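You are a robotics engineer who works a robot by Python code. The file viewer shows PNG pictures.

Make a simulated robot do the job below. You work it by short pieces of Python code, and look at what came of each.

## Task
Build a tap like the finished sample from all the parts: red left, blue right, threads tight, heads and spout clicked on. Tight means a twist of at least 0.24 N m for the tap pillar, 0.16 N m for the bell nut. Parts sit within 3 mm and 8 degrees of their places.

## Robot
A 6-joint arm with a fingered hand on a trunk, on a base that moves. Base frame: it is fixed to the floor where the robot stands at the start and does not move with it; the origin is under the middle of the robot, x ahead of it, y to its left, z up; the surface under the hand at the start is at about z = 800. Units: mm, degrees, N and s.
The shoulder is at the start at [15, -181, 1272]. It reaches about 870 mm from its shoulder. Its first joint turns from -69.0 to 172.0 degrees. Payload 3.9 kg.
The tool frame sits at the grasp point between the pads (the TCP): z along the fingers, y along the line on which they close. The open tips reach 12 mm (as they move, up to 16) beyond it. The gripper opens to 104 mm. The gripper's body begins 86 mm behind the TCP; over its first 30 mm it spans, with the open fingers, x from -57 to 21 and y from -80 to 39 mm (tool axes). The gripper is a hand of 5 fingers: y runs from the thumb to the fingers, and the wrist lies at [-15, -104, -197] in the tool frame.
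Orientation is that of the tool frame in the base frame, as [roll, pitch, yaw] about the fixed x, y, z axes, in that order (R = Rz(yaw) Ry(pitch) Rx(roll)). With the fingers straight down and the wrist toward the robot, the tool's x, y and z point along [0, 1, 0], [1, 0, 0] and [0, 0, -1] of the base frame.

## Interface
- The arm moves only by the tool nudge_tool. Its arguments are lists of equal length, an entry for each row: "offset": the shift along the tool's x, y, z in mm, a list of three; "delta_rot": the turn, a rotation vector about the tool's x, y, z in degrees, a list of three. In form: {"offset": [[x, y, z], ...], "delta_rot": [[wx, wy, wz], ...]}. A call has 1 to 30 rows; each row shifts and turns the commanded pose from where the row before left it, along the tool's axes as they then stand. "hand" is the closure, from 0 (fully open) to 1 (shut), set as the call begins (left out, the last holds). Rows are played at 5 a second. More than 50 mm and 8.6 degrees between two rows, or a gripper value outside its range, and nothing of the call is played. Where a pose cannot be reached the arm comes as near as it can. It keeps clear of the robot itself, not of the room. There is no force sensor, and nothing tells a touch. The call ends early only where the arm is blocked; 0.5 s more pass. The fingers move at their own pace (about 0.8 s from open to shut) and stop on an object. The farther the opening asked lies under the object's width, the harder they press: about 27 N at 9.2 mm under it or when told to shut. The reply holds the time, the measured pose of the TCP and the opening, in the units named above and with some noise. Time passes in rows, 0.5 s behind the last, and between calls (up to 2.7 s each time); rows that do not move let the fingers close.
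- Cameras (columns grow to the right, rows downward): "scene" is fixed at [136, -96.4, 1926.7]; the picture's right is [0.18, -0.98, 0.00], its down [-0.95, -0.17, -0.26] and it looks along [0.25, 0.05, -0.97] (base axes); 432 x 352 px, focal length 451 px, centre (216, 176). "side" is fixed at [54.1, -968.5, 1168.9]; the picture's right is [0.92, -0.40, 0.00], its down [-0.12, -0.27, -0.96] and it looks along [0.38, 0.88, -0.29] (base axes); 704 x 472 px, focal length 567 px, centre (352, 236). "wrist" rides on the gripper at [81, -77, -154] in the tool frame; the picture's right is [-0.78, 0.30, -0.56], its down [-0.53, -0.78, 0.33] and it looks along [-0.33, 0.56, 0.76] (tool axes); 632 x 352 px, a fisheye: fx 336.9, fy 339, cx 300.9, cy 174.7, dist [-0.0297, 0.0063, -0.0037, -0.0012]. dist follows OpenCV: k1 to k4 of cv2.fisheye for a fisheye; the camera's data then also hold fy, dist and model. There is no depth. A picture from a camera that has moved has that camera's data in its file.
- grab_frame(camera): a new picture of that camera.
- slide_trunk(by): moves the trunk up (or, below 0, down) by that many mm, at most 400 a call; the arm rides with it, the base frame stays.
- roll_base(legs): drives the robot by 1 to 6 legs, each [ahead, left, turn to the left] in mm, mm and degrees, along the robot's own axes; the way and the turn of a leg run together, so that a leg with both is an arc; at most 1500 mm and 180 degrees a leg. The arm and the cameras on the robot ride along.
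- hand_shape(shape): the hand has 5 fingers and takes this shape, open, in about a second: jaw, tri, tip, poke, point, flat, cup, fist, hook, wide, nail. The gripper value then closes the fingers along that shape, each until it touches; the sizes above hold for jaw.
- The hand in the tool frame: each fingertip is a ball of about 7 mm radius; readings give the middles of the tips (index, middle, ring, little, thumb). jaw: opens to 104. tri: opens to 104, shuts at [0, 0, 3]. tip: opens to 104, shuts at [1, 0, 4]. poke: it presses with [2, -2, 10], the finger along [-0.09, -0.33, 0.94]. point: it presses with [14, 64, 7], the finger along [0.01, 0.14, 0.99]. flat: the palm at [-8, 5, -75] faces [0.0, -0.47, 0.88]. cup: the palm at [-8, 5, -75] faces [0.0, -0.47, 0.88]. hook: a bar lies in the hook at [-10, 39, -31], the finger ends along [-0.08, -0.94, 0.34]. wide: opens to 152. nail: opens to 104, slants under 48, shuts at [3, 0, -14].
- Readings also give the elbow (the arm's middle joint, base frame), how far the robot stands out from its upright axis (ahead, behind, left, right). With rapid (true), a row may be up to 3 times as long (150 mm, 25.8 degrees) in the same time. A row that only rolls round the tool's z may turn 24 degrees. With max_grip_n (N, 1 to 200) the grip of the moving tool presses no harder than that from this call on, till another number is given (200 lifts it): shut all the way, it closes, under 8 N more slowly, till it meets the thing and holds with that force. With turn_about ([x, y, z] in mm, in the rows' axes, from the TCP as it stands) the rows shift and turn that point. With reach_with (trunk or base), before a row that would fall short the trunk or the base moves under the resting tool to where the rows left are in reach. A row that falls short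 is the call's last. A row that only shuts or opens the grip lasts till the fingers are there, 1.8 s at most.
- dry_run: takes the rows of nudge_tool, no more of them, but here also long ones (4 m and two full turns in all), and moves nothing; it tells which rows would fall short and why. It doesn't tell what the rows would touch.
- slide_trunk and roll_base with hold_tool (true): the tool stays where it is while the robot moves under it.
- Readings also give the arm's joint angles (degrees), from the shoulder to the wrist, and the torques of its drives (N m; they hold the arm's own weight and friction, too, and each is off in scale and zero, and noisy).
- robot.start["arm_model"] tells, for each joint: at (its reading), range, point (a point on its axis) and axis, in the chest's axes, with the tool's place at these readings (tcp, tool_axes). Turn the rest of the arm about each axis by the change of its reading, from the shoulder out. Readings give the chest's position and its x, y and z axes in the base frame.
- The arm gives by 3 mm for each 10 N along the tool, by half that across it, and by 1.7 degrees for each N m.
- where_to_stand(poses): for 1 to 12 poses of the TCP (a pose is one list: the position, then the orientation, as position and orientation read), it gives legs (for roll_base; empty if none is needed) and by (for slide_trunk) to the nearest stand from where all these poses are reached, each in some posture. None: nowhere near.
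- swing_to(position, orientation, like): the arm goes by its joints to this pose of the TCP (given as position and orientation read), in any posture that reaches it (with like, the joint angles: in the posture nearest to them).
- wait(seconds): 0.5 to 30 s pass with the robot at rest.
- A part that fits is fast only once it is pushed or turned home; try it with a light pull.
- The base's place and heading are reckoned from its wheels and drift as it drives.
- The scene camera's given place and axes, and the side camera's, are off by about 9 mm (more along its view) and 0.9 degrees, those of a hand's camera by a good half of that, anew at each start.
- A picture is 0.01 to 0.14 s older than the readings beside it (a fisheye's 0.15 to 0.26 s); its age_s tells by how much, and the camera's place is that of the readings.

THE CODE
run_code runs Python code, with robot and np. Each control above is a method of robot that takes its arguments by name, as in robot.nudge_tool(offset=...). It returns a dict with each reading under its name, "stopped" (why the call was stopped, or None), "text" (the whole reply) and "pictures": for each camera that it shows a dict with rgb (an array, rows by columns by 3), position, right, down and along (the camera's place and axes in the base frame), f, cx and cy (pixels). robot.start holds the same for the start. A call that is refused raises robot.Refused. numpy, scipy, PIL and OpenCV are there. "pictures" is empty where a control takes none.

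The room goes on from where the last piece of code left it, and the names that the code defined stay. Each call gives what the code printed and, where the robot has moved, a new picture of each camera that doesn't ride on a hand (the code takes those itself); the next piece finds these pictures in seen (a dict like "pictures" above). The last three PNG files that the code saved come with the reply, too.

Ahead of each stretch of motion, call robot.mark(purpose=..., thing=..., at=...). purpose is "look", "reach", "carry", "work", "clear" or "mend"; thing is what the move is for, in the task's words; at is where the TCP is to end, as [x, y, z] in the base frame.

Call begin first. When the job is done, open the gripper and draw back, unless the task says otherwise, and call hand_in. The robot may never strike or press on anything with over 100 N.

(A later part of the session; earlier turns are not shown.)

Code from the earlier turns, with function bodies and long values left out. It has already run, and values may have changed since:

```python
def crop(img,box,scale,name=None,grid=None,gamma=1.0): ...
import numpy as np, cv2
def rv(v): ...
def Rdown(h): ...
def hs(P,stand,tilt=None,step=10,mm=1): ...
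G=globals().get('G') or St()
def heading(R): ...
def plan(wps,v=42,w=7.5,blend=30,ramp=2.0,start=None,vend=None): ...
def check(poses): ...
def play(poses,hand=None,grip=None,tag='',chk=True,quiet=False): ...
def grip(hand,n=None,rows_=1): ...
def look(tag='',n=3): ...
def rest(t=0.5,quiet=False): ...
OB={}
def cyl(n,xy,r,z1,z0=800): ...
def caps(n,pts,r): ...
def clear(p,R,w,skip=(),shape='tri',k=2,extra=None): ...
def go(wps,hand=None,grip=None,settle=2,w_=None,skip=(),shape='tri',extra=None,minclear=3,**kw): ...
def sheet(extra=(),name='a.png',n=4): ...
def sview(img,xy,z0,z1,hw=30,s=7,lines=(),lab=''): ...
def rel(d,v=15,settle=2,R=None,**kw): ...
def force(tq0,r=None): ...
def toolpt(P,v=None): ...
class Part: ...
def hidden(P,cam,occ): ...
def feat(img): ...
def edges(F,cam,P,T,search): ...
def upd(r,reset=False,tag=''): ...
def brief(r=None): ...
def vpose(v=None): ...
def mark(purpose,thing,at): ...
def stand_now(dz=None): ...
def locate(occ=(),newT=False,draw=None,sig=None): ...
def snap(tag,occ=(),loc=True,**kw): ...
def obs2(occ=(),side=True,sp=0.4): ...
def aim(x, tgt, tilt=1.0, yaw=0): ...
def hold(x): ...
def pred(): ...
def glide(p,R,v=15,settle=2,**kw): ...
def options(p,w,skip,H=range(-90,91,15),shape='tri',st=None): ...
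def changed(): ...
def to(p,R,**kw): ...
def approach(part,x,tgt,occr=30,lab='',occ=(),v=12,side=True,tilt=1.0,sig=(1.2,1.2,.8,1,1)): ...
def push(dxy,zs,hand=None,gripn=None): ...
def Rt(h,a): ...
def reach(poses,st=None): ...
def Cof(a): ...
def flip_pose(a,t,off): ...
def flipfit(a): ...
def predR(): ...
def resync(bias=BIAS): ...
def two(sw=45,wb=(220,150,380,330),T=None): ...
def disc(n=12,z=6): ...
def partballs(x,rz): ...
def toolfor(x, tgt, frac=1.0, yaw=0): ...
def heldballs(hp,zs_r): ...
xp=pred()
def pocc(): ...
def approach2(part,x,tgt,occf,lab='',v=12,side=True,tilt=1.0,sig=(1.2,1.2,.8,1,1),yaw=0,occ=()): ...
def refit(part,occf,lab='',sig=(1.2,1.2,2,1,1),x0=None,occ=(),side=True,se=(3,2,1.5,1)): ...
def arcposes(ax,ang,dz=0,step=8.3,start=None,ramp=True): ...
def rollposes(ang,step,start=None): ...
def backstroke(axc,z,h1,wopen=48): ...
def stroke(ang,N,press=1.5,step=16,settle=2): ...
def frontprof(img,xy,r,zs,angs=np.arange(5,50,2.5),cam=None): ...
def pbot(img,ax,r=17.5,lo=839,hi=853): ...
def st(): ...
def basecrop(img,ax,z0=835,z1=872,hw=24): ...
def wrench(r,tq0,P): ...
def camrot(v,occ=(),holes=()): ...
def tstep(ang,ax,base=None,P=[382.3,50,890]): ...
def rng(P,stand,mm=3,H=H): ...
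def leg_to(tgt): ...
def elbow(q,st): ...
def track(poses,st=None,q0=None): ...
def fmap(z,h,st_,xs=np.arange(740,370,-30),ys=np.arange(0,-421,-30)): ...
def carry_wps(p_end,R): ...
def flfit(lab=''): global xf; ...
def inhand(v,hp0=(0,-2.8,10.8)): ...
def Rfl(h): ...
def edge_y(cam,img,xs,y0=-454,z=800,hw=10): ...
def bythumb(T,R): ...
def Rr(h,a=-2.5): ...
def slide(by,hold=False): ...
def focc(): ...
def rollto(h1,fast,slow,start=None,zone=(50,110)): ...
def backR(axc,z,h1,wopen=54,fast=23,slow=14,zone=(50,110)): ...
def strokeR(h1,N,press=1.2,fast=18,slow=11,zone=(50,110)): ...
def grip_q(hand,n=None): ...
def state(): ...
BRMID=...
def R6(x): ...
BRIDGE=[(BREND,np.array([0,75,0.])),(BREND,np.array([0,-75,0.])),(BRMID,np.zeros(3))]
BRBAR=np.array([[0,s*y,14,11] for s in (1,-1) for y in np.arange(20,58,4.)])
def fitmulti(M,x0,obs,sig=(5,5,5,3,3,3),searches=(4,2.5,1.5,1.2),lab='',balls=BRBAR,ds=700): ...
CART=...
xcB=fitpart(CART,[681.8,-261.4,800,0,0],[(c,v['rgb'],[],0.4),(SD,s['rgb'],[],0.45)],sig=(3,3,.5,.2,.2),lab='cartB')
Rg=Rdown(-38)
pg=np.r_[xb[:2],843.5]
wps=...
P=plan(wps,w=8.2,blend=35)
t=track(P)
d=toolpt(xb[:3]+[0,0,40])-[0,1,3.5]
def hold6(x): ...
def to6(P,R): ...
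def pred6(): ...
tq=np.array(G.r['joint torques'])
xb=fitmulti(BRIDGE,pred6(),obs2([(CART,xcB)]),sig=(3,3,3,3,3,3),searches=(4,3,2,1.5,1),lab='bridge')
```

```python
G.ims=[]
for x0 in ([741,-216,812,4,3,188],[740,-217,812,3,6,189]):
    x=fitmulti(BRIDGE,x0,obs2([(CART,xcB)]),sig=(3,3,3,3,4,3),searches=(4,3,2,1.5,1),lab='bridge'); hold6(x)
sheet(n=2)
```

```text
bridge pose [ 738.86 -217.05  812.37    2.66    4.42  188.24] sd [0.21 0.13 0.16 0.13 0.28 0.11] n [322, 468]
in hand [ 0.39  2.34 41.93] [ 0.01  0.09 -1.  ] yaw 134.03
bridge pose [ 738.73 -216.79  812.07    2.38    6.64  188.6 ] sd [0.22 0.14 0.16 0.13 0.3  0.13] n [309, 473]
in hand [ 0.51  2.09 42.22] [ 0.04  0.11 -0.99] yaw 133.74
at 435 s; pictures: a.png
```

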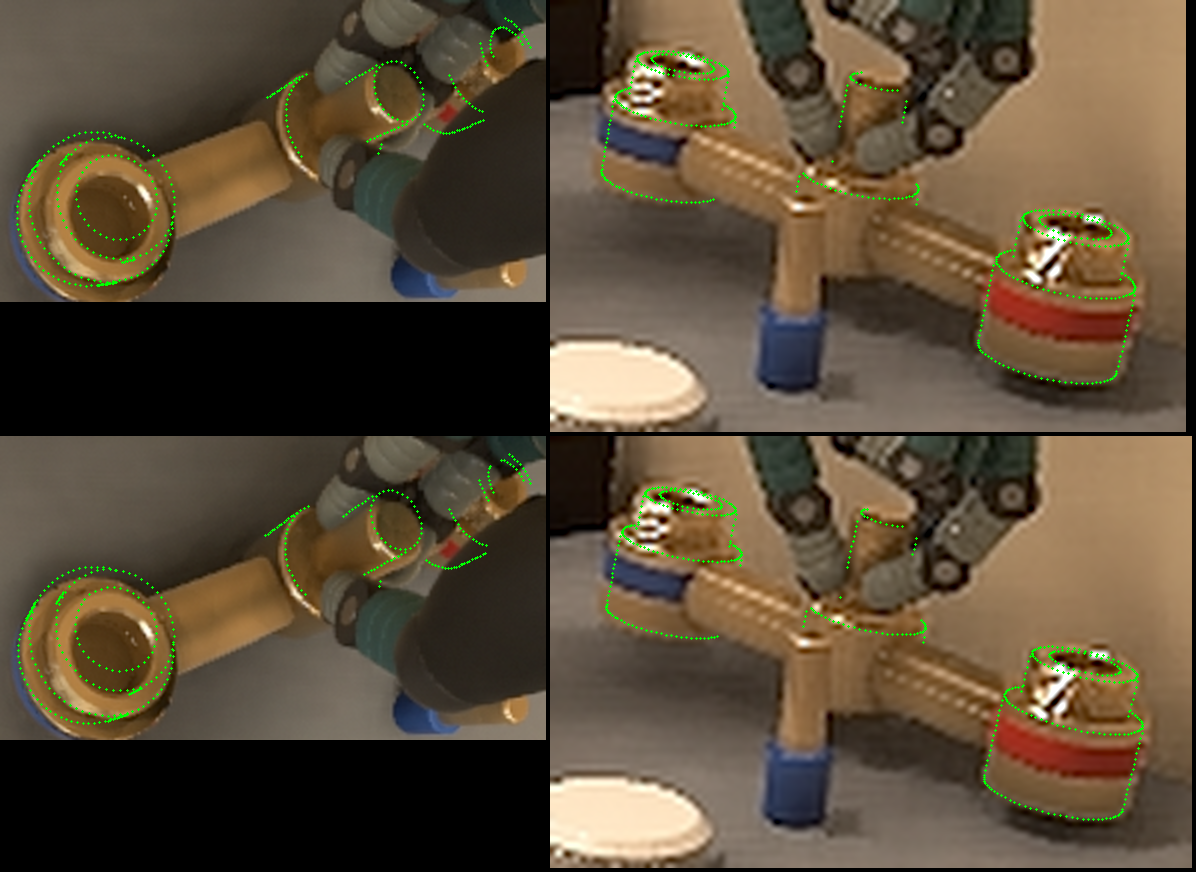

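```python
import io,contextlib
def score6(M,x,obs,balls=BRBAR):
    R=R6(x); tot=0;n=0
    for (cam,img,occ,sp) in obs:
        F=feat(img)
        for k,(part,off) in enumerate(M):
            L,T=part.samples((cam.pos-x[:3])@R-off); L=L+off; P=x[:3]+L@R.T
            v=~hidden(P,cam,list(occ)+([] if balls is None else [np.c_[x[:3]+balls[:,:3]@R.T,balls[:,3]]]))
            if v.sum()==0: continue
            E,nn,w,ok=edges(F,cam,P[v],T[v]@R.T,1.0); d=np.abs(((cam.proj(P[v])-E)*nn).sum(1)); tot+=(ok*w*np.exp(-(d/0.6)**2)).sum(); n+=v.sum()
    return tot/n
ob=obs2([(CART,xcB)]); res=[]
for yaw in (190,193,196):
    for ry in (2,6):
        with contextlib.redirect_stdout(io.StringIO()):
            x=fitmulti(BRIDGE,[738.8,-217,812.3,3.5,ry,yaw],ob,sig=(3,3,3,3,4,4),searches=(3,2,1.5,1))
        res.append((score6(BRIDGE,x,ob),x)); print(round(res[-1][0],3),x.round(1))
G.ims=[]; xb=max(res,key=lambda e:e[0])[1]; xb=fitmulti(BRIDGE,xb,ob,sig=(3,3,3,3,4,4),searches=(2,1.5,1)); hold6(xb); print(toolpt(xb[:3]+R6(xb)[:,2]*38).round(1)); sheet(n=2)
```

```text
0.502 [ 738.4 -215.9  812.     2.8    3.8  190.6]
0.506 [ 737.9 -216.2  812.5    3.     5.7  189.8]
0.469 [ 738.4 -216.8  812.1    3.2    3.6  192.7]
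0.488 [ 738.1 -217.8  812.     3.2    6.1  192.8]
0.421 [ 738.2 -216.2  811.7    3.3    3.9  196. ]
0.456 [ 739.1 -216.5  811.9    3.6    5.2  194.9]
 pose [ 737.52 -216.18  812.36    2.8     6.04  189.86] sd [0.23 0.15 0.16 0.14 0.31 0.11] n [341, 500]
in hand [ 0.24  0.75 41.94] [ 0.02  0.11 -0.99] yaw 132.47
[1.1 4.9 4.2]
at 435 s; pictures: a.png
```

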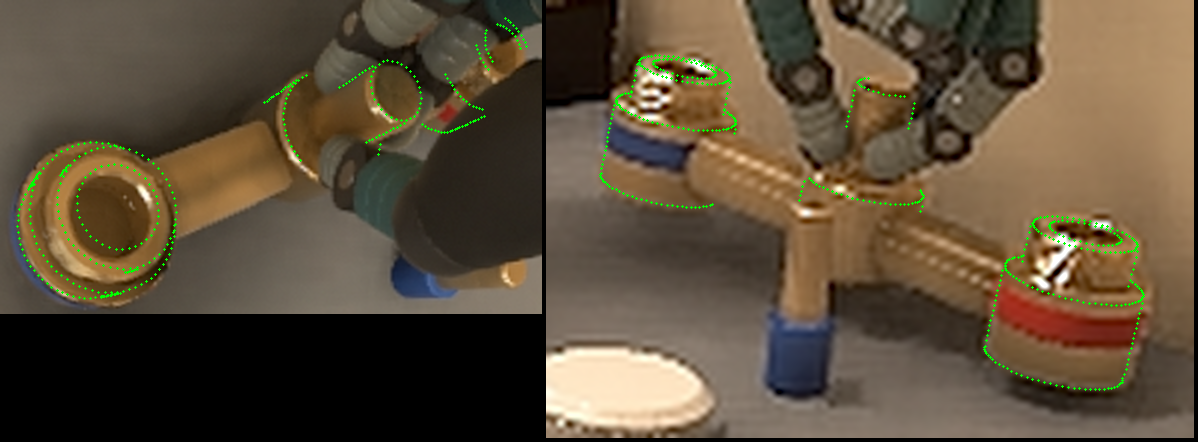

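```python
v0=G.v; rest(1.0); print(G.r['fingertips']); look('br')
a=v0['rgb'].astype(float); b=G.v['rgb'].astype(float)
sheet([crop(v0['rgb'],(100,160,380,350),2),crop(G.v['rgb'],(100,160,380,350),2),crop(np.clip(np.abs(a-b)*4,0,255).astype(np.uint8),(100,160,380,350),2)],n=3)
```

```text
t 436.0 p [ 736.2 -216.9  854.9] h -37.8 z-ax [-0.001, 0.001, -1.0] w 4.6 | p-cmd [-0.2  3.1  1.3] rot [0.06 0.08 0.22] | 
[[12.1, 12.4, 4.5], [-9.1, 7.2, 2.1], [-24.9, -4.1, -65.5], [-36.7, -6.1, -71.3], [-1.7, -9.0, 2.6]]
at 436 s; pictures: scene, side, a.png
```

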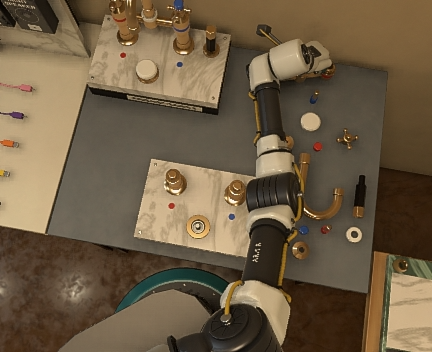

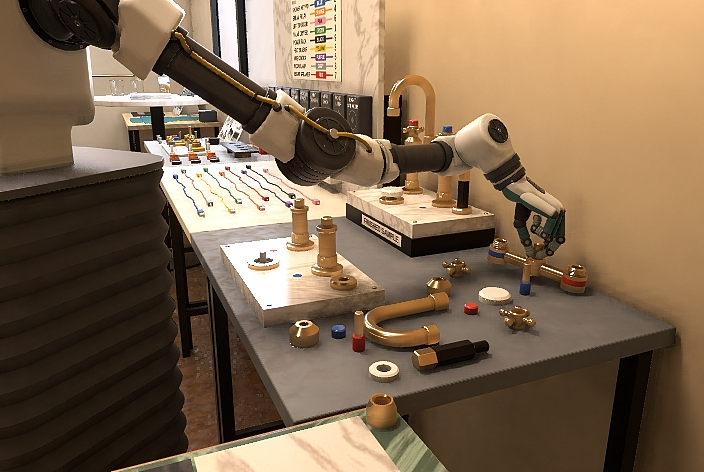

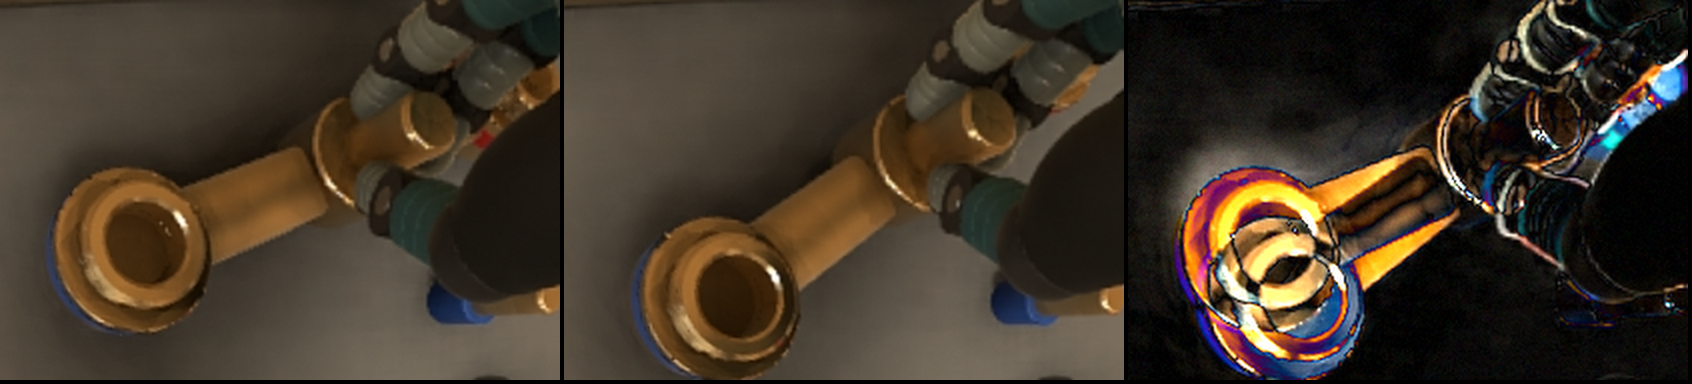

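```python
mark('mend','bridge',[737,-217,843])
rel([0,0,-13.5],v=7,settle=1); grip_q(1-36/104)
rel([0,0,28],v=15,settle=0,R=Rdown(-32))
r=robot.hand_shape(shape='tip'); upd(r); G.shape='tip'; brief()
snap('br',loc=False); ob=obs2([(CART,xcB)],side=False); res=[]
for yaw in (194,198,202,206):
    with contextlib.redirect_stdout(io.StringIO()):
        x=fitmulti(BRIDGE,[738,-216,800,0,0,yaw],ob,sig=(5,5,.5,.2,.2,4),searches=(5,4,3,2,1.5,1))
    res.append((score6(BRIDGE,x,ob),x)); print(round(res[-1][0],3),x.round(1))
G.ims=[]; xb=max(res,key=lambda e:e[0])[1]; xb=fitmulti(BRIDGE,xb,ob,sig=(3,3,1,.2,.2,4),searches=(2,1.5,1)); print(toolpt(xb[:3]+[0,0,40]).round(1))
sheet([crop(G.v['rgb'],(0,100,450,352),2)],n=2)
```

```text
t 437.4 p [ 737.3 -217.1  844.4] h -38.0 z-ax [0.0, -0.0, -1.0] w 3.8 | p-cmd [0.9 2.9 4.3] rot [-0.   -0.    0.02] | 
t 440.1 p [ 737.3 -217.9  871.4] h -32.0 z-ax [-0.005, -0.001, -1.0] w 35.2 | p-cmd [0.9 2.1 3.3] rot [-0.06  0.28  0.02] | 
t 441.0 p [ 737.5 -218.2  871.7] h -32.1 z-ax [-0.005, -0.001, -1.0] w 97.4 | p-cmd [1.1 1.8 3.6] rot [-0.06  0.28 -0.08] | 
tool W [ 737.98 -218.27  872.72] -cmd [1.5 1.7 4.6]
0.193 [ 742.5 -215.2  800.    -0.     0.   196.9]
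0.182 [ 742.2 -215.3  800.1   -0.     0.   198.5]
0.16 [ 742.2 -215.3  800.1   -0.     0.   200.7]
0.158 [ 742.4 -215.2  800.1   -0.     0.   202.4]
 pose [ 742.51 -215.15  800.13   -0.02   -0.01  196.88] sd [0.17 0.37 0.68 0.18 0.17 0.14] n [227]
[ 5.2  2.3 32.6]
at 441 s; pictures: scene, side, a.png
```

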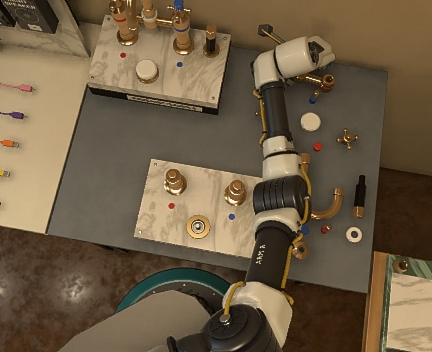

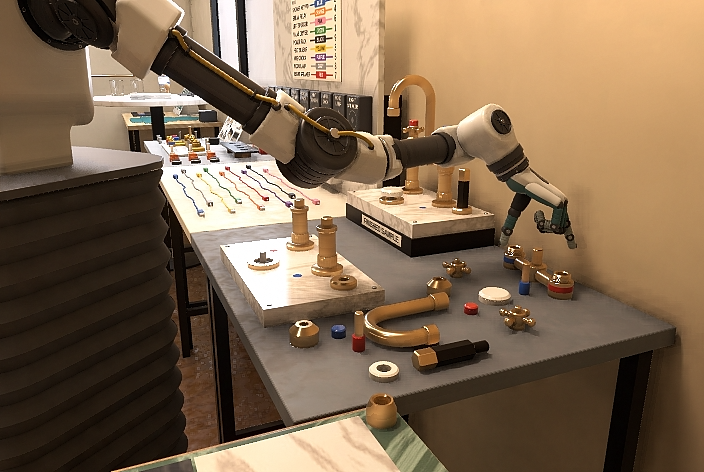

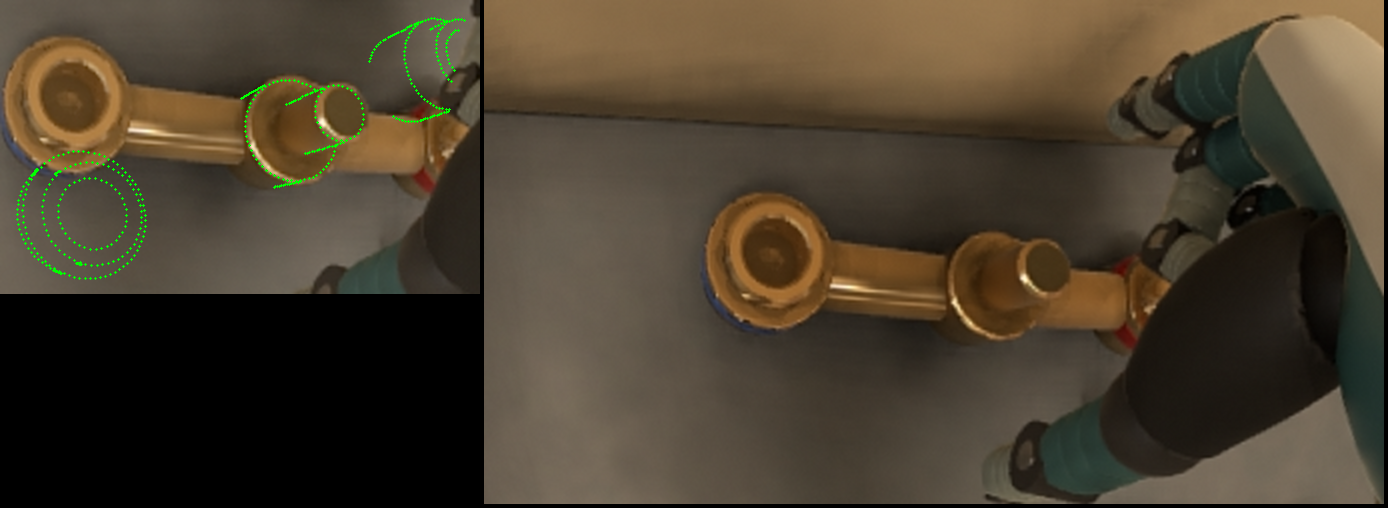

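```python
G.ims=[]; xb=fitmulti(BRIDGE,[742.5,-215,800,0,0,172],ob,sig=(3,3,.5,.2,.2,5),searches=(5,4,3,2,1.5,1)); print(toolpt(xb[:3]+[0,0,40]).round(1))
sheet(n=2)
for dz in (-13,-40,-70): print(dz,hs((xb[0],xb[1],843),stand_now(dz),step=5))
for z in (954,985):
    m,q=reach([((382.3,-25,z),Rdown(h)) for h in range(120,161,5)],stand_now(75)); print(z,m,q[:,5].round(0))
print([(h,clear((xb[0],xb[1],843),Rdown(h),34,('brC','table','bridge','brR','brB'),'tip',1)) for h in (-45,-50,-55,-60,-65)])
```

```text
pose [ 742.43 -214.85  800.31    0.06   -0.04  171.82] sd [0.13 0.15 0.3  0.15 0.16 0.1 ] n [447]
[ 5.4  2.1 32.4]
-13 [(-40, 25)]
-40 [(-50, 35)]
-70 [(-55, 40)]
954 [ 26.  24.  19.  14.   9.   4. -20. -20. -20.] [ -86.  -91.  -96. -101. -106. -111. -115. -115. -115.]
985 [ 22.  25.  20.  14.   9.   4. -20. -20. -20.] [ -84.  -90.  -95. -101. -106. -111. -115. -115. -115.]
[(-45, [(21.4, 'wall')]), (-50, [(24.5, 'wall')]), (-55, [(20.1, 'wall')]), (-60, [(10.0, 'wall')]), (-65, [(0.0, 'wall')])]
at 441 s; pictures: a.png
```

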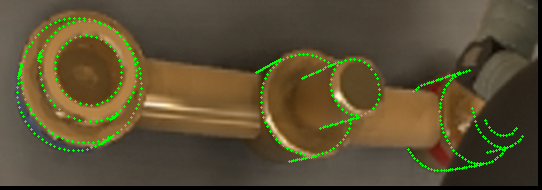

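```python
G.ims=[]; xb=fitmulti(BRIDGE,xb+[0,0,0,0,0,-1.5],ob,sig=(3,3,.5,.2,.2,3),searches=(2,1.5,1))
cyl('brC',xb[:2],17.5,828); cyl('brC.p',xb[:2],8.7,859); cyl('brR',xb[:2]+R6(xb)[:2,1]*75,19.5,840); cyl('brB',xb[:2]-R6(xb)[:2,1]*75,19.5,840)
caps('bridge.bar',xb[:3]+BRBAR[:,:3]@R6(xb).T,11)
slide(-60,True)
Rg=Rdown(-52); pg=np.r_[xb[:2],843.5]-Rg@[0.4,-0.5,0]; bias=np.array([0.5,2,3])
mark('reach','bridge',pg)
go([(pg+[0,0,24]-bias,Rg),(pg-bias,Rg)],hand=1-36/104,shape='tip',v=14,w=7.5,blend=8,w_=40,minclear=2)
snap('br',loc=False)
xb=fitmulti(BRIDGE,xb,obs2([(CART,xcB)],side=False),sig=(3,3,.5,.2,.2,1),searches=(3,2,1.5,1),lab='bridge'); d=toolpt(xb[:3]+[0,0,40])-[0.4,-0.5,3.5]; print(d.round(1),G.r['fingertips'][::4])
sheet(n=2)
```

```text
pose [ 742.56 -214.98  800.34    0.06   -0.07  170.85] sd [0.13 0.17 0.31 0.15 0.17 0.1 ] n [425]
t 442.7 p [ 738.3 -217.7  873.3] h -32.1 z-ax [-0.003, -0.002, -1.0] w 102.0 | p-cmd [1.9 2.3 5.2] rot [-0.12  0.19 -0.08] | 
dz -73.1
clear [(4.5, 'brC'), (9.1, 'brC.p'), (11.7, 'bridge.bar')] 7
t 444.6 p [ 743.9 -217.2  843.7] h -51.9 z-ax [-0.006, 0.004, -1.0] w 33.9 | p-cmd [1.9 0.4 3.2] rot [0.25 0.33 0.12] | 
tool W [ 743.24 -215.13  844.58] -cmd [1.2 2.5 4.1]
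bridge pose [ 742.23 -214.31  800.44    0.08   -0.1   171.07] sd [0.14 0.17 0.31 0.17 0.17 0.1 ] n [338]
[-0.7 -0.8  0.6] [[0.3, 24.3, 4.0], [0.7, -26.3, 3.0]]
at 445 s; pictures: scene, side, a.png
```

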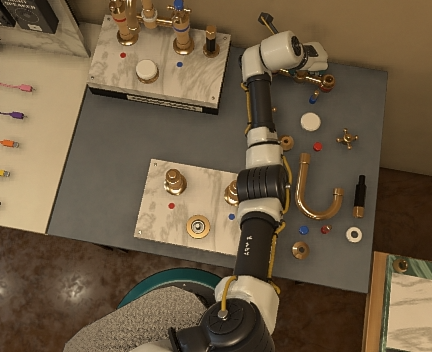

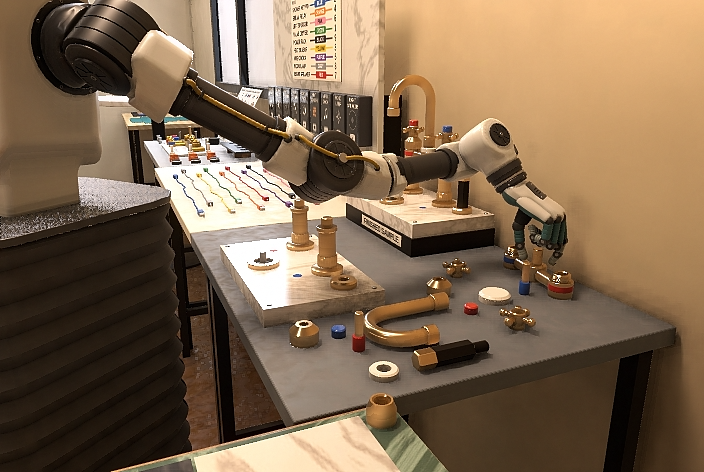

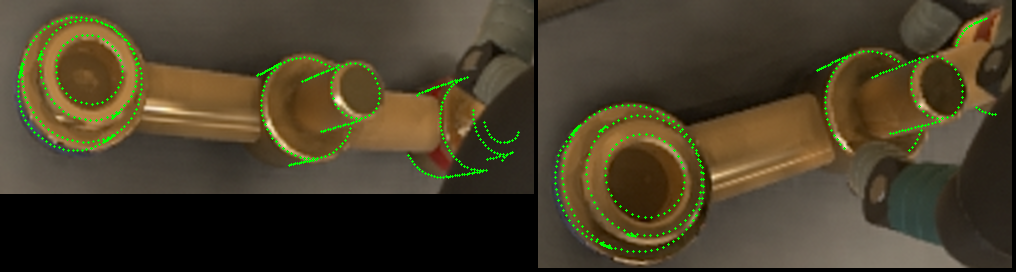

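```python
rel(G.Rc@[-0.6,-0.5,0],settle=0); grip(1.0,15); print(G.r['fingertips'][::4]); va=look('br')
mark('carry','bridge onto the two pillars',[382,-25,956]); tq=np.array(G.r['joint torques'])
rel([0,0,15],v=7,settle=4); print('weight',force(tq).round(1),G.r['fingertips'][::4])
snap('br',loc=False); G.ims=[]; xb=fitmulti(BRIDGE,xb+[0,0,12,0,0,0],obs2([(CART,xcB)],side=False),sig=(3,3,3,3,3,3),searches=(4,3,2,1.5,1),lab='bridge'); hold6(xb)
a=va['rgb'].astype(float); b=G.v['rgb'].astype(float)
sheet([crop(va['rgb'],(80,160,380,350),2),crop(G.v['rgb'],(80,160,380,350),2),crop(np.clip(np.abs(a-b)*4,0,255).astype(np.uint8),(80,160,380,350),2)],n=2)
```

```text
t 445.0 p [ 743.9 -217.3  843.8] h -51.9 z-ax [-0.005, 0.003, -1.0] w 34.7 | p-cmd [2.6 0.3 3.3] rot [0.17 0.26 0.12] | 
t 446.9 p [ 744.  -216.3  844.5] h -52.0 z-ax [-0.002, 0.003, -1.0] w 14.2 | p-cmd [2.7 1.3 4. ] rot [0.16 0.12 0.02] | 
[[1.2, 10.7, 4.7], [0.0, -14.5, 2.2]]
t 448.9 p [ 745.2 -216.   859.7] h -51.9 z-ax [-0.005, 0.003, -1.0] w 14.0 | p-cmd [3.9 1.6 4.2] rot [0.17 0.26 0.12] | 
weight [-0.2 -0.3 -5. ] [[0.8, 11.1, 3.8], [0.0, -14.5, 2.2]]
tool W [ 744.09 -215.53  859.3 ] -cmd [2.8 2.1 3.8]
bridge pose [ 743.17 -213.79  817.64    0.02   -0.83  171.62] sd [0.22 0.19 0.38 0.27 0.28 0.12] n [334]
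in hand [ 0.48 -1.72 41.67] [-0.01 -0.01 -1.  ] yaw 136.45
at 449 s; pictures: scene, side, a.png
```

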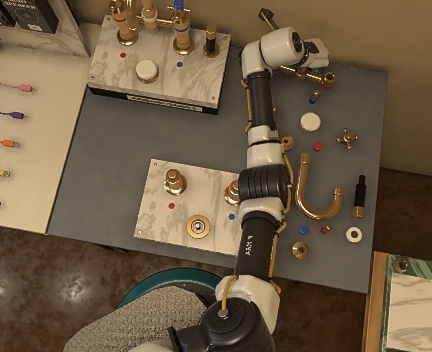

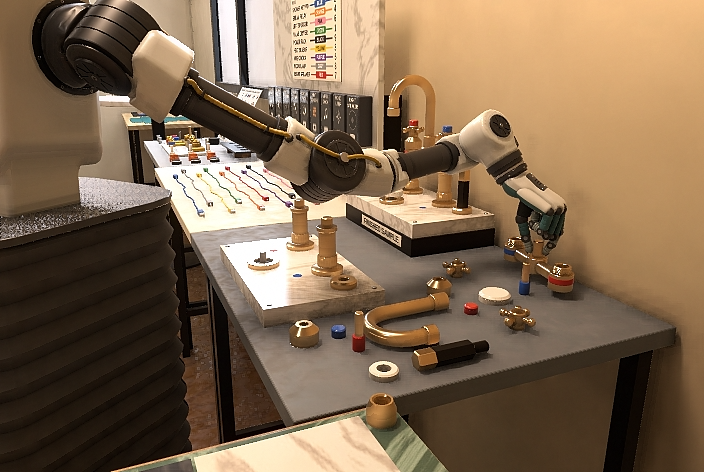

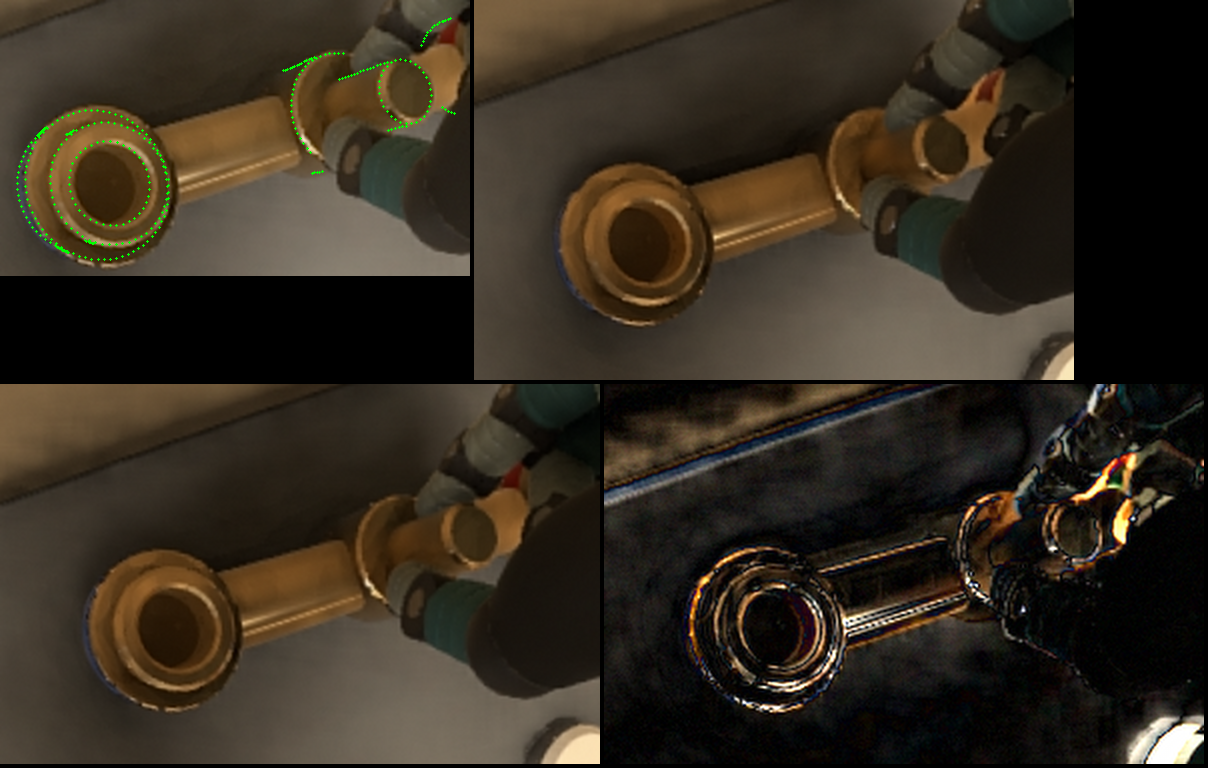

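```python
for n in ('brC','brC.p','brR','brB','bridge.bar'): OB.pop(n,None)
EXB=[np.r_[G.hp+G.hR@[0,y,z],r_] for y,z,r_ in ((75,16,24),(-75,16,24),(0,16,22),(40,14,12),(-40,14,12),(75,32,16),(-75,32,16))]
slide(142)
Re=G.hR.T; he=heading(Re); print('end heading',he)
Re=Rdown(he); pe=np.array([382.3,-25,944])-Re@G.hp-[0.5,1,1.5]
wps=[(np.array([665,-185,995.]),Rdown(-32)),(np.array([565,-115,990.]),Rdown(42)),(np.array([470,-55,987.]),Rdown(105)),(pe,Re)]
P=plan(wps,v=36,w=7.5,blend=45); t=track(P); print(t[:,-1].round(0),t[:,1].max())
go(wps,v=36,w=7.5,blend=45,shape='tip',extra=EXB,w_=14,settle=3)
def bocc(): x=pred6(); return [np.c_[x[:3]+np.array([[0,y,18] for y in np.arange(-75,76,15.)])@R6(x).T,np.full(11,27)]]
snap('br',bocc()); xp=pred6(); print(xp.round(2)); G.ims=[]
xb=fitmulti(BRIDGE,xp,obs2(),sig=(3,3,3,3,3,3),searches=(4,3,2,1.5,1),lab='bridge'); hold6(xb)
sheet([crop(G.v['rgb'],(0,0,632,352),1)],n=2)
```

```text
t 451.4 p [ 744.1 -215.3  999.1] h -51.9 z-ax [-0.006, 0.002, -1.0] w 14.0 | p-cmd [2.8 2.3 1.6] rot [0.11 0.34 0.12] | 
dz 71.0
end heading 136.44251526177374
[14. 29. 30. 30. 31. 31. 28. 25. 22. 18. 14. 11.  8.  5.  2.  1.  2.  3.  5.  8. 11. 14. 17. 20. 22. 20. 15. 13.] 73.6509977470577
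clear [(7.9, 'pil1.s'), (8.1, 'pil2.s'), (22.4, 'pil1')] 28
Traceback (most recent call last):
  File "code180", line 8, in <module>
    go(wps,v=36,w=7.5,blend=45,shape='tip',extra=EXB,w_=14,settle=3)
    ~~^^^^^^^^^^^^^^^^^^^^^^^^^^^^^^^^^^^^^^^^^^^^^^^^^^^^^^^^^^^^^^
  File "code39", line 7, in go
    if t: raise RuntimeError('dry run: '+t)
          ^^^^^^^^^^^^^^^^^^^^^^^^^^^^^^^^^
RuntimeError: dry run: row 16 (row 16: the arm can't take that pose from this posture; short by 12.0 mm and 7.0 degrees; another posture of the arm reaches the last pose; with reach_with the robot looks for a place from which the rows are in reach)
at 451 s; pictures: scene, side
```

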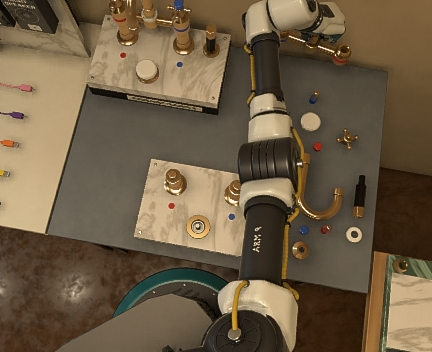

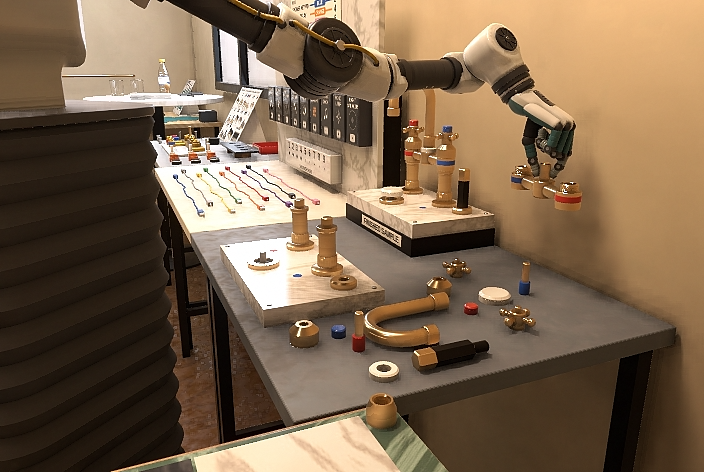

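```python
wps=[(np.array([670,-155,992.]),Rdown(-32)),(np.array([570,-60,987.]),Rdown(38)),(np.array([470,-12,987.]),Rdown(100)),(pe,Re)]
P=plan(wps,v=36,w=7.5,blend=45); t=track(P); print(t[:,-1].round(0),t[:,1].max())
go(wps,v=36,w=7.5,blend=45,shape='tip',extra=EXB,w_=14,settle=3)
def bocc(): x=pred6(); return [np.c_[x[:3]+np.array([[0,y,18] for y in np.arange(-75,76,15.)])@R6(x).T,np.full(11,27)]]
snap('br',bocc()); xp=pred6(); print(xp.round(2)); G.ims=[]
xb=fitmulti(BRIDGE,xp,obs2(),sig=(3,3,3,3,3,3),searches=(4,3,2,1.5,1),lab='bridge'); hold6(xb)
sheet([crop(G.v['rgb'],(0,0,632,352),1)],n=2)
```

```text
[13. 27. 30. 29. 30. 32. 34. 36. 34. 33. 31. 30. 29. 27. 26. 24. 23. 23. 24. 25. 26. 27. 27. 25. 22. 18. 14. 13.] 51.75546297823092
clear [(4.6, 'sampletap'), (7.9, 'pil1.s'), (8.1, 'pil2.s')] 28
t 458.5 p [382.2 -22.  987.3] h 136.6 z-ax [-0.001, 0.004, -1.0] w 12.2 | p-cmd [1.3 2.5 3.1] rot [0.21 0.08 0.18] | 
locate d [-0.19 -0.32  1.13  0.02  0.04  0.03] n 214 e 0.20 sd [0.5  0.47 0.33]
tool W [381.21 -22.11 987.18] -cmd [0.3 2.3 3. ]
[382.13 -23.49 945.5    0.14   1.17   0.11]
bridge pose [381.97 -25.02 945.53  -1.26   2.84   0.47] sd [0.2  0.14 0.21 0.16 0.29 0.11] n [310, 373]
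in hand [ 1.71 -2.66 41.64] [-0.05 -0.02 -1.  ] yaw 136.06
at 459 s; pictures: scene, side, a.png
```

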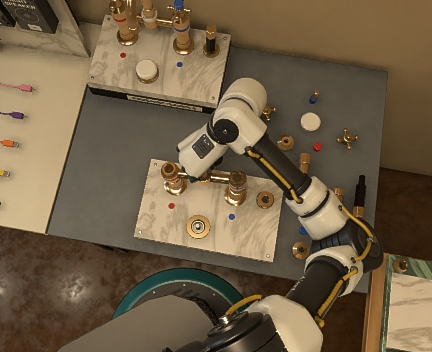

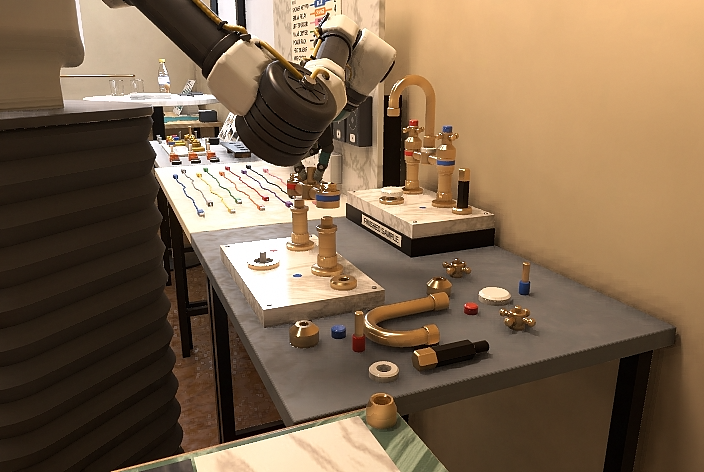

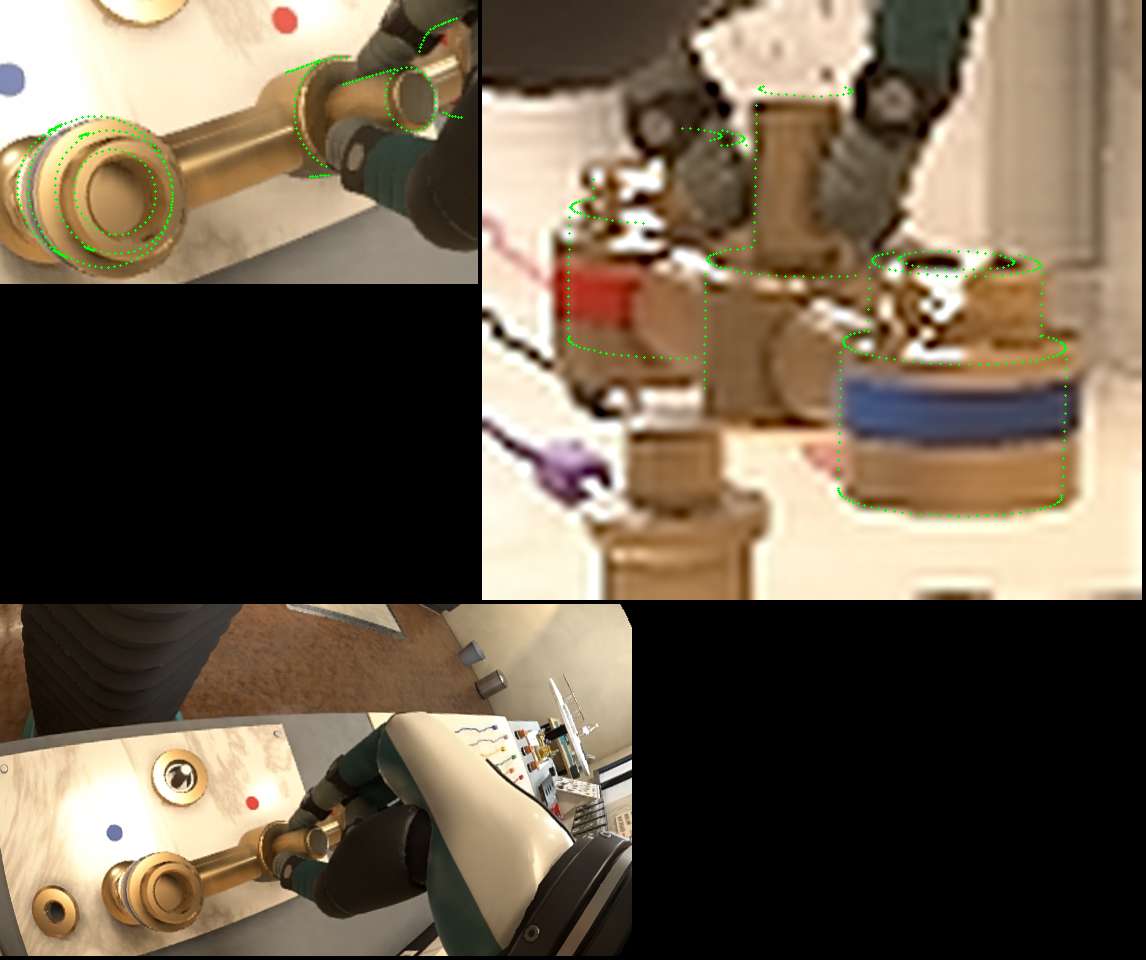

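```python
BREND=Part([(9.9,0),(19.5,0),(20,.5),(20,25.3),(19.3,26),(14.5,26),(14.5,39),(13.6,40),(9.9,40),(9.9,18),(0,18),(0,15),(9.9,15)],circ=[(19.8,.2),(19.7,25.7),(14.1,39.6),(9.9,40)],sil=[((20,1),(20,25)),((14.5,27),(14.5,39))])
BRIDGE=[(BREND,np.array([0,75,0.])),(BREND,np.array([0,-75,0.])),(BRMID,np.zeros(3))]
ob=obs2(); res=[]
for x0 in ([382,-25,942,-4,2,2],[382,-25,942,-4,0,1],[382,-24,943,-3,3,2]):
    with contextlib.redirect_stdout(io.StringIO()):
        x=fitmulti(BRIDGE,x0,ob,sig=(3,3,3,3,3,3),searches=(3,2,1.5,1))
    res.append((score6(BRIDGE,x,ob),x)); print(round(res[-1][0],3),x.round(1))
G.ims=[]; xb=max(res,key=lambda e:e[0])[1]; xb=fitmulti(BRIDGE,xb,ob,sig=(3,3,3,3,3,3),searches=(1.5,1)); hold6(xb); print(G.r['fingertips'][::4])
sheet(n=2)
```

```text
0.619 [381.7 -24.5 942.1  -3.4   3.2   2.2]
0.502 [382.5 -24.5 942.6  -3.6   0.4   1.7]
0.619 [381.7 -24.4 942.2  -3.4   3.2   2.2]
 pose [381.7  -24.43 942.12  -3.4    3.2    2.21] sd [0.17 0.13 0.19 0.15 0.25 0.1 ] n [350, 396]
in hand [ 1.47 -2.07 45.05] [-0.08  0.   -1.  ] yaw 134.25
[[0.8, 11.1, 3.8], [1.3, -15.4, 3.4]]
at 459 s; pictures: a.png
```

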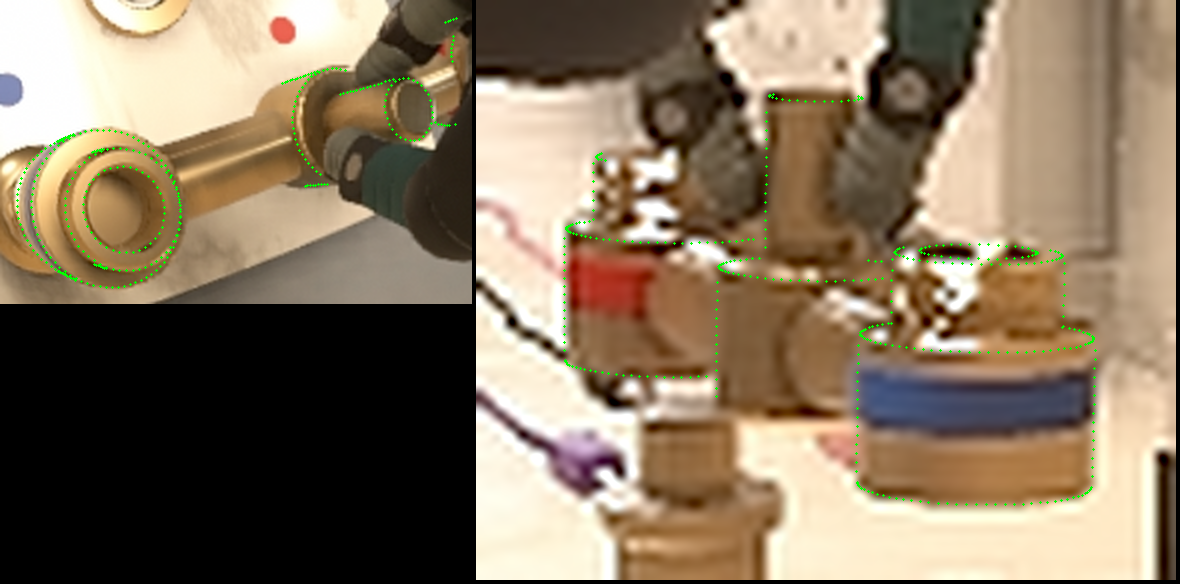

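```python
def aim6(x,tgt,Rt_=np.eye(3)):
    dR=Rt_@R6(x).T; p,R=vpose(); return np.array(tgt,float)+dR@(p-x[:3])-(p-G.pc), dR@G.Rc
def bfit(sig=(1.5,1.5,1.5,1.5,1.5,1.5),se=(2.5,1.5,1),x0=None):
    snap('br',bocc()); xp=pred6() if x0 is None else x0; print('pred',np.round(xp,2))
    x=fitmulti(BRIDGE,xp,obs2(),sig=sig,searches=se,lab='bridge'); hold6(x); print('red',(x[:3]+R6(x)[:,1]*75).round(1),'blue',(x[:3]-R6(x)[:,1]*75).round(1)); return x
p,R=aim6(xb,[382.3,-25,931]); P=plan([(p,R)],v=6,w=2.5); print(check(P),track(P)[:,-1].round(0))
play(P+[P[-1]]*3); G.ims=[]; xb=bfit(); sheet([sview(G.sd['rgb'],(382.3,-25),890,1000,70,5)],n=2)
```

```text
None [14. 17. 21. 24. 24.]
t 460.2 p [379.  -29.7 976.9] h 134.4 z-ax [0.054, 0.057, -0.997] w 12.2 | p-cmd [ 0.1 -2.1  3.9] rot [0.01 0.24 0.21] | 
locate d [-1.02  0.18 -0.45 -0.01  0.02  0.03] n 169 e 0.20 sd [0.48 0.42 0.4 ]
tool W [378.82 -28.32 976.38] -cmd [-0.1 -0.7  3.4]
pred [381.55 -28.27 931.34  -0.25   0.36   0.03]
bridge pose [381.53 -28.33 931.53  -0.56   0.56  -0.21] sd [0.18 0.14 0.2  0.15 0.27 0.1 ] n [348, 394]
in hand [ 1.51 -2.09 44.86] [-0.09  0.   -1.  ] yaw 134.46
red [381.8  46.7 930.8] blue [ 381.3 -103.3  932.3]
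at 460 s; pictures: scene, side, a.png
```

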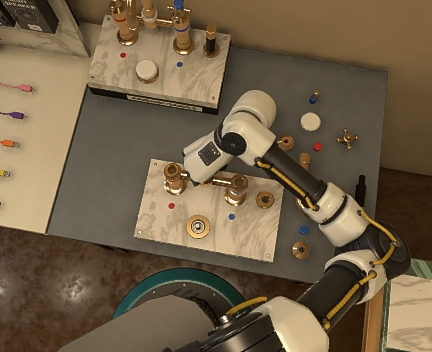

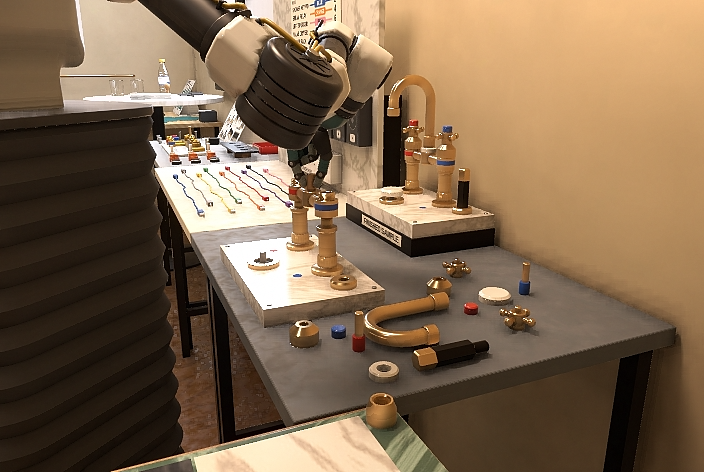

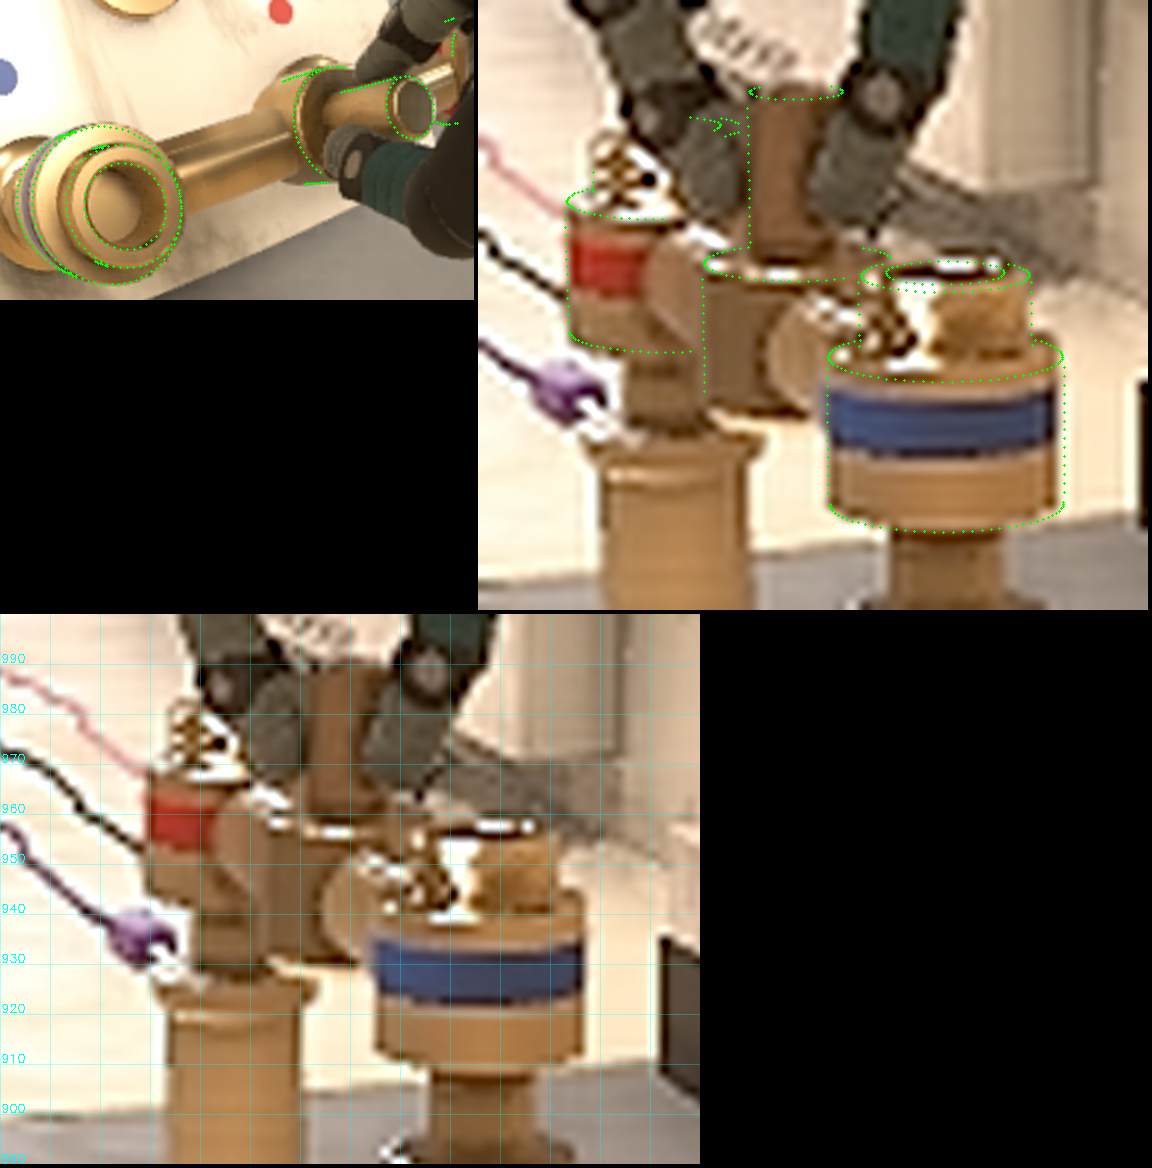

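```python
p,R=aim6(xb,[382.3,-25.3,929]); play([(p+[0,0,1],R)]+[(p,R)]*3,chk=False); G.ims=[]; xb=bfit(); sheet(n=2)
```

```text
t 461.1 p [381.1 -25.1 973.4] h 134.4 z-ax [0.066, 0.07, -0.995] w 12.6 | p-cmd [ 1.8 -0.1  2.9] rot [0.15 0.09 0.  ] | 
locate d [-1.   -0.33  0.   -0.02  0.04  0.03] n 167 e 0.19 sd [0.47 0.43 0.39]
tool W [379.84 -25.47 974.16] -cmd [ 0.6 -0.5  3.7]
pred [383.21 -24.88 929.36   0.21  -0.27  -0.2 ]
bridge pose [382.14 -24.85 929.31   0.21   1.21   0.02] sd [0.19 0.16 0.21 0.17 0.3  0.12] n [304, 404]
in hand [ 2.25 -1.32 44.84] [-0.11 -0.01 -0.99] yaw 134.25
red [382.1  50.2 929.6] blue [382.2 -99.8 929. ]
at 461 s; pictures: scene, side, a.png
```

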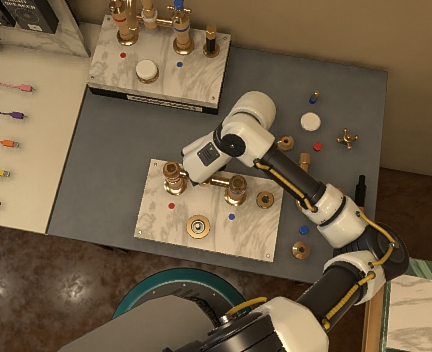

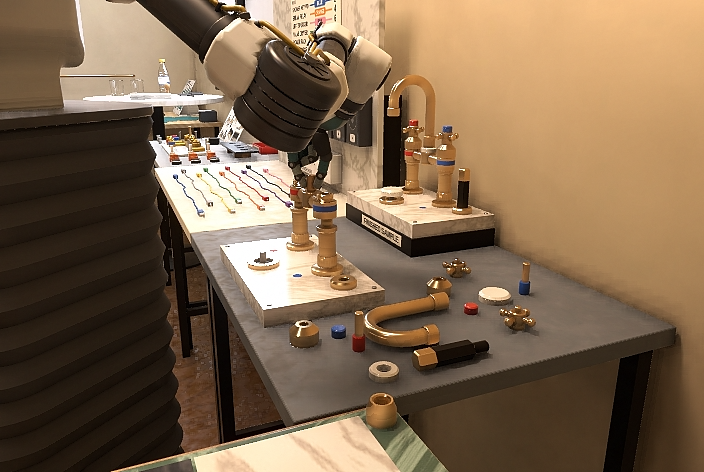

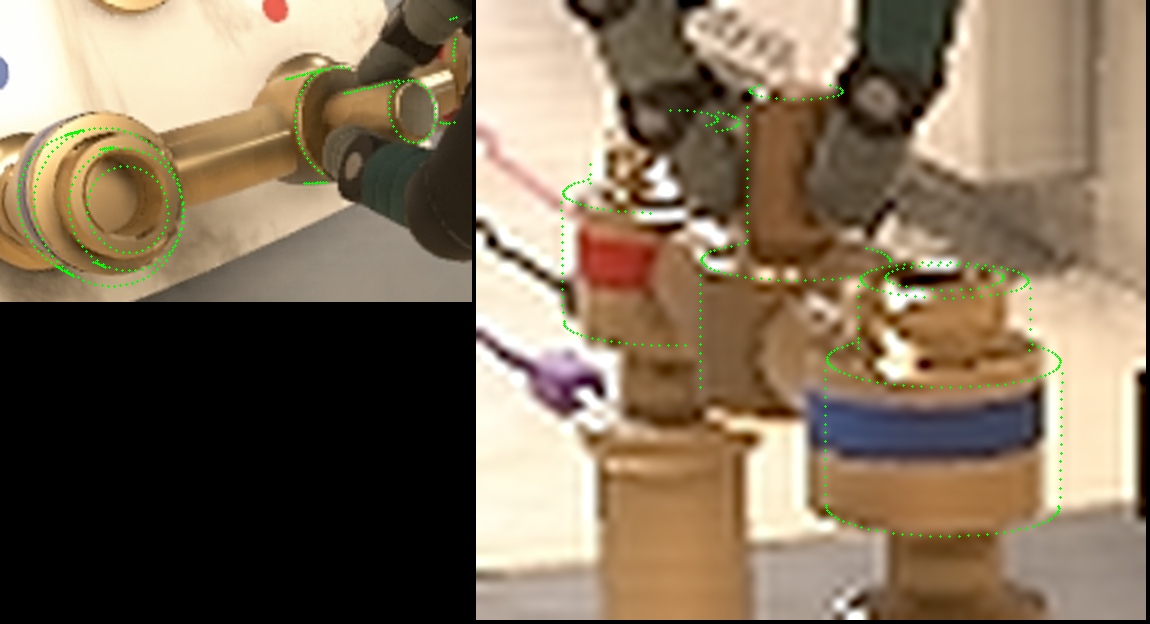

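```python
def bfit2(xp,yaws=(-3,0,3),tilts=((0,0),)):
    ob=obs2(); res=[]
    for dy in yaws:
      for t in tilts:
        with contextlib.redirect_stdout(io.StringIO()):
            x=fitmulti(BRIDGE,np.array(xp)+[0,0,0,t[0],t[1],dy],ob,sig=(2,2,2,2,2,3),searches=(3,2,1.5,1))
        res.append((score6(BRIDGE,x,ob),x))
    print([round(r[0],2) for r in res]); G.ims=[]; x=max(res,key=lambda e:e[0])[1]; x=fitmulti(BRIDGE,x,ob,sig=(3,3,3,3,3,3),searches=(1.5,1)); hold6(x)
    print('red',(x[:3]+R6(x)[:,1]*75).round(1),'blue',(x[:3]-R6(x)[:,1]*75).round(1),G.r['fingertips'][::4]); return x
xb=bfit2([382.5,-25,929.3,0,0,-2.5],(-1,1),((0,0),(0,-1.5))); sheet(n=2)
```

```text
[np.float64(0.57), np.float64(0.57), np.float64(0.58), np.float64(0.57)]
 pose [382.07 -25.45 929.23  -0.35   0.96  -2.18] sd [0.17 0.14 0.21 0.16 0.25 0.1 ] n [337, 398]
in hand [ 2.73 -1.71 44.87] [-0.11 -0.   -0.99] yaw 136.4
red [384.9  49.5 928.7] blue [ 379.2 -100.4  929.7] [[0.8, 11.1, 3.8], [1.9, -15.5, 3.4]]
at 461 s; pictures: a.png
```

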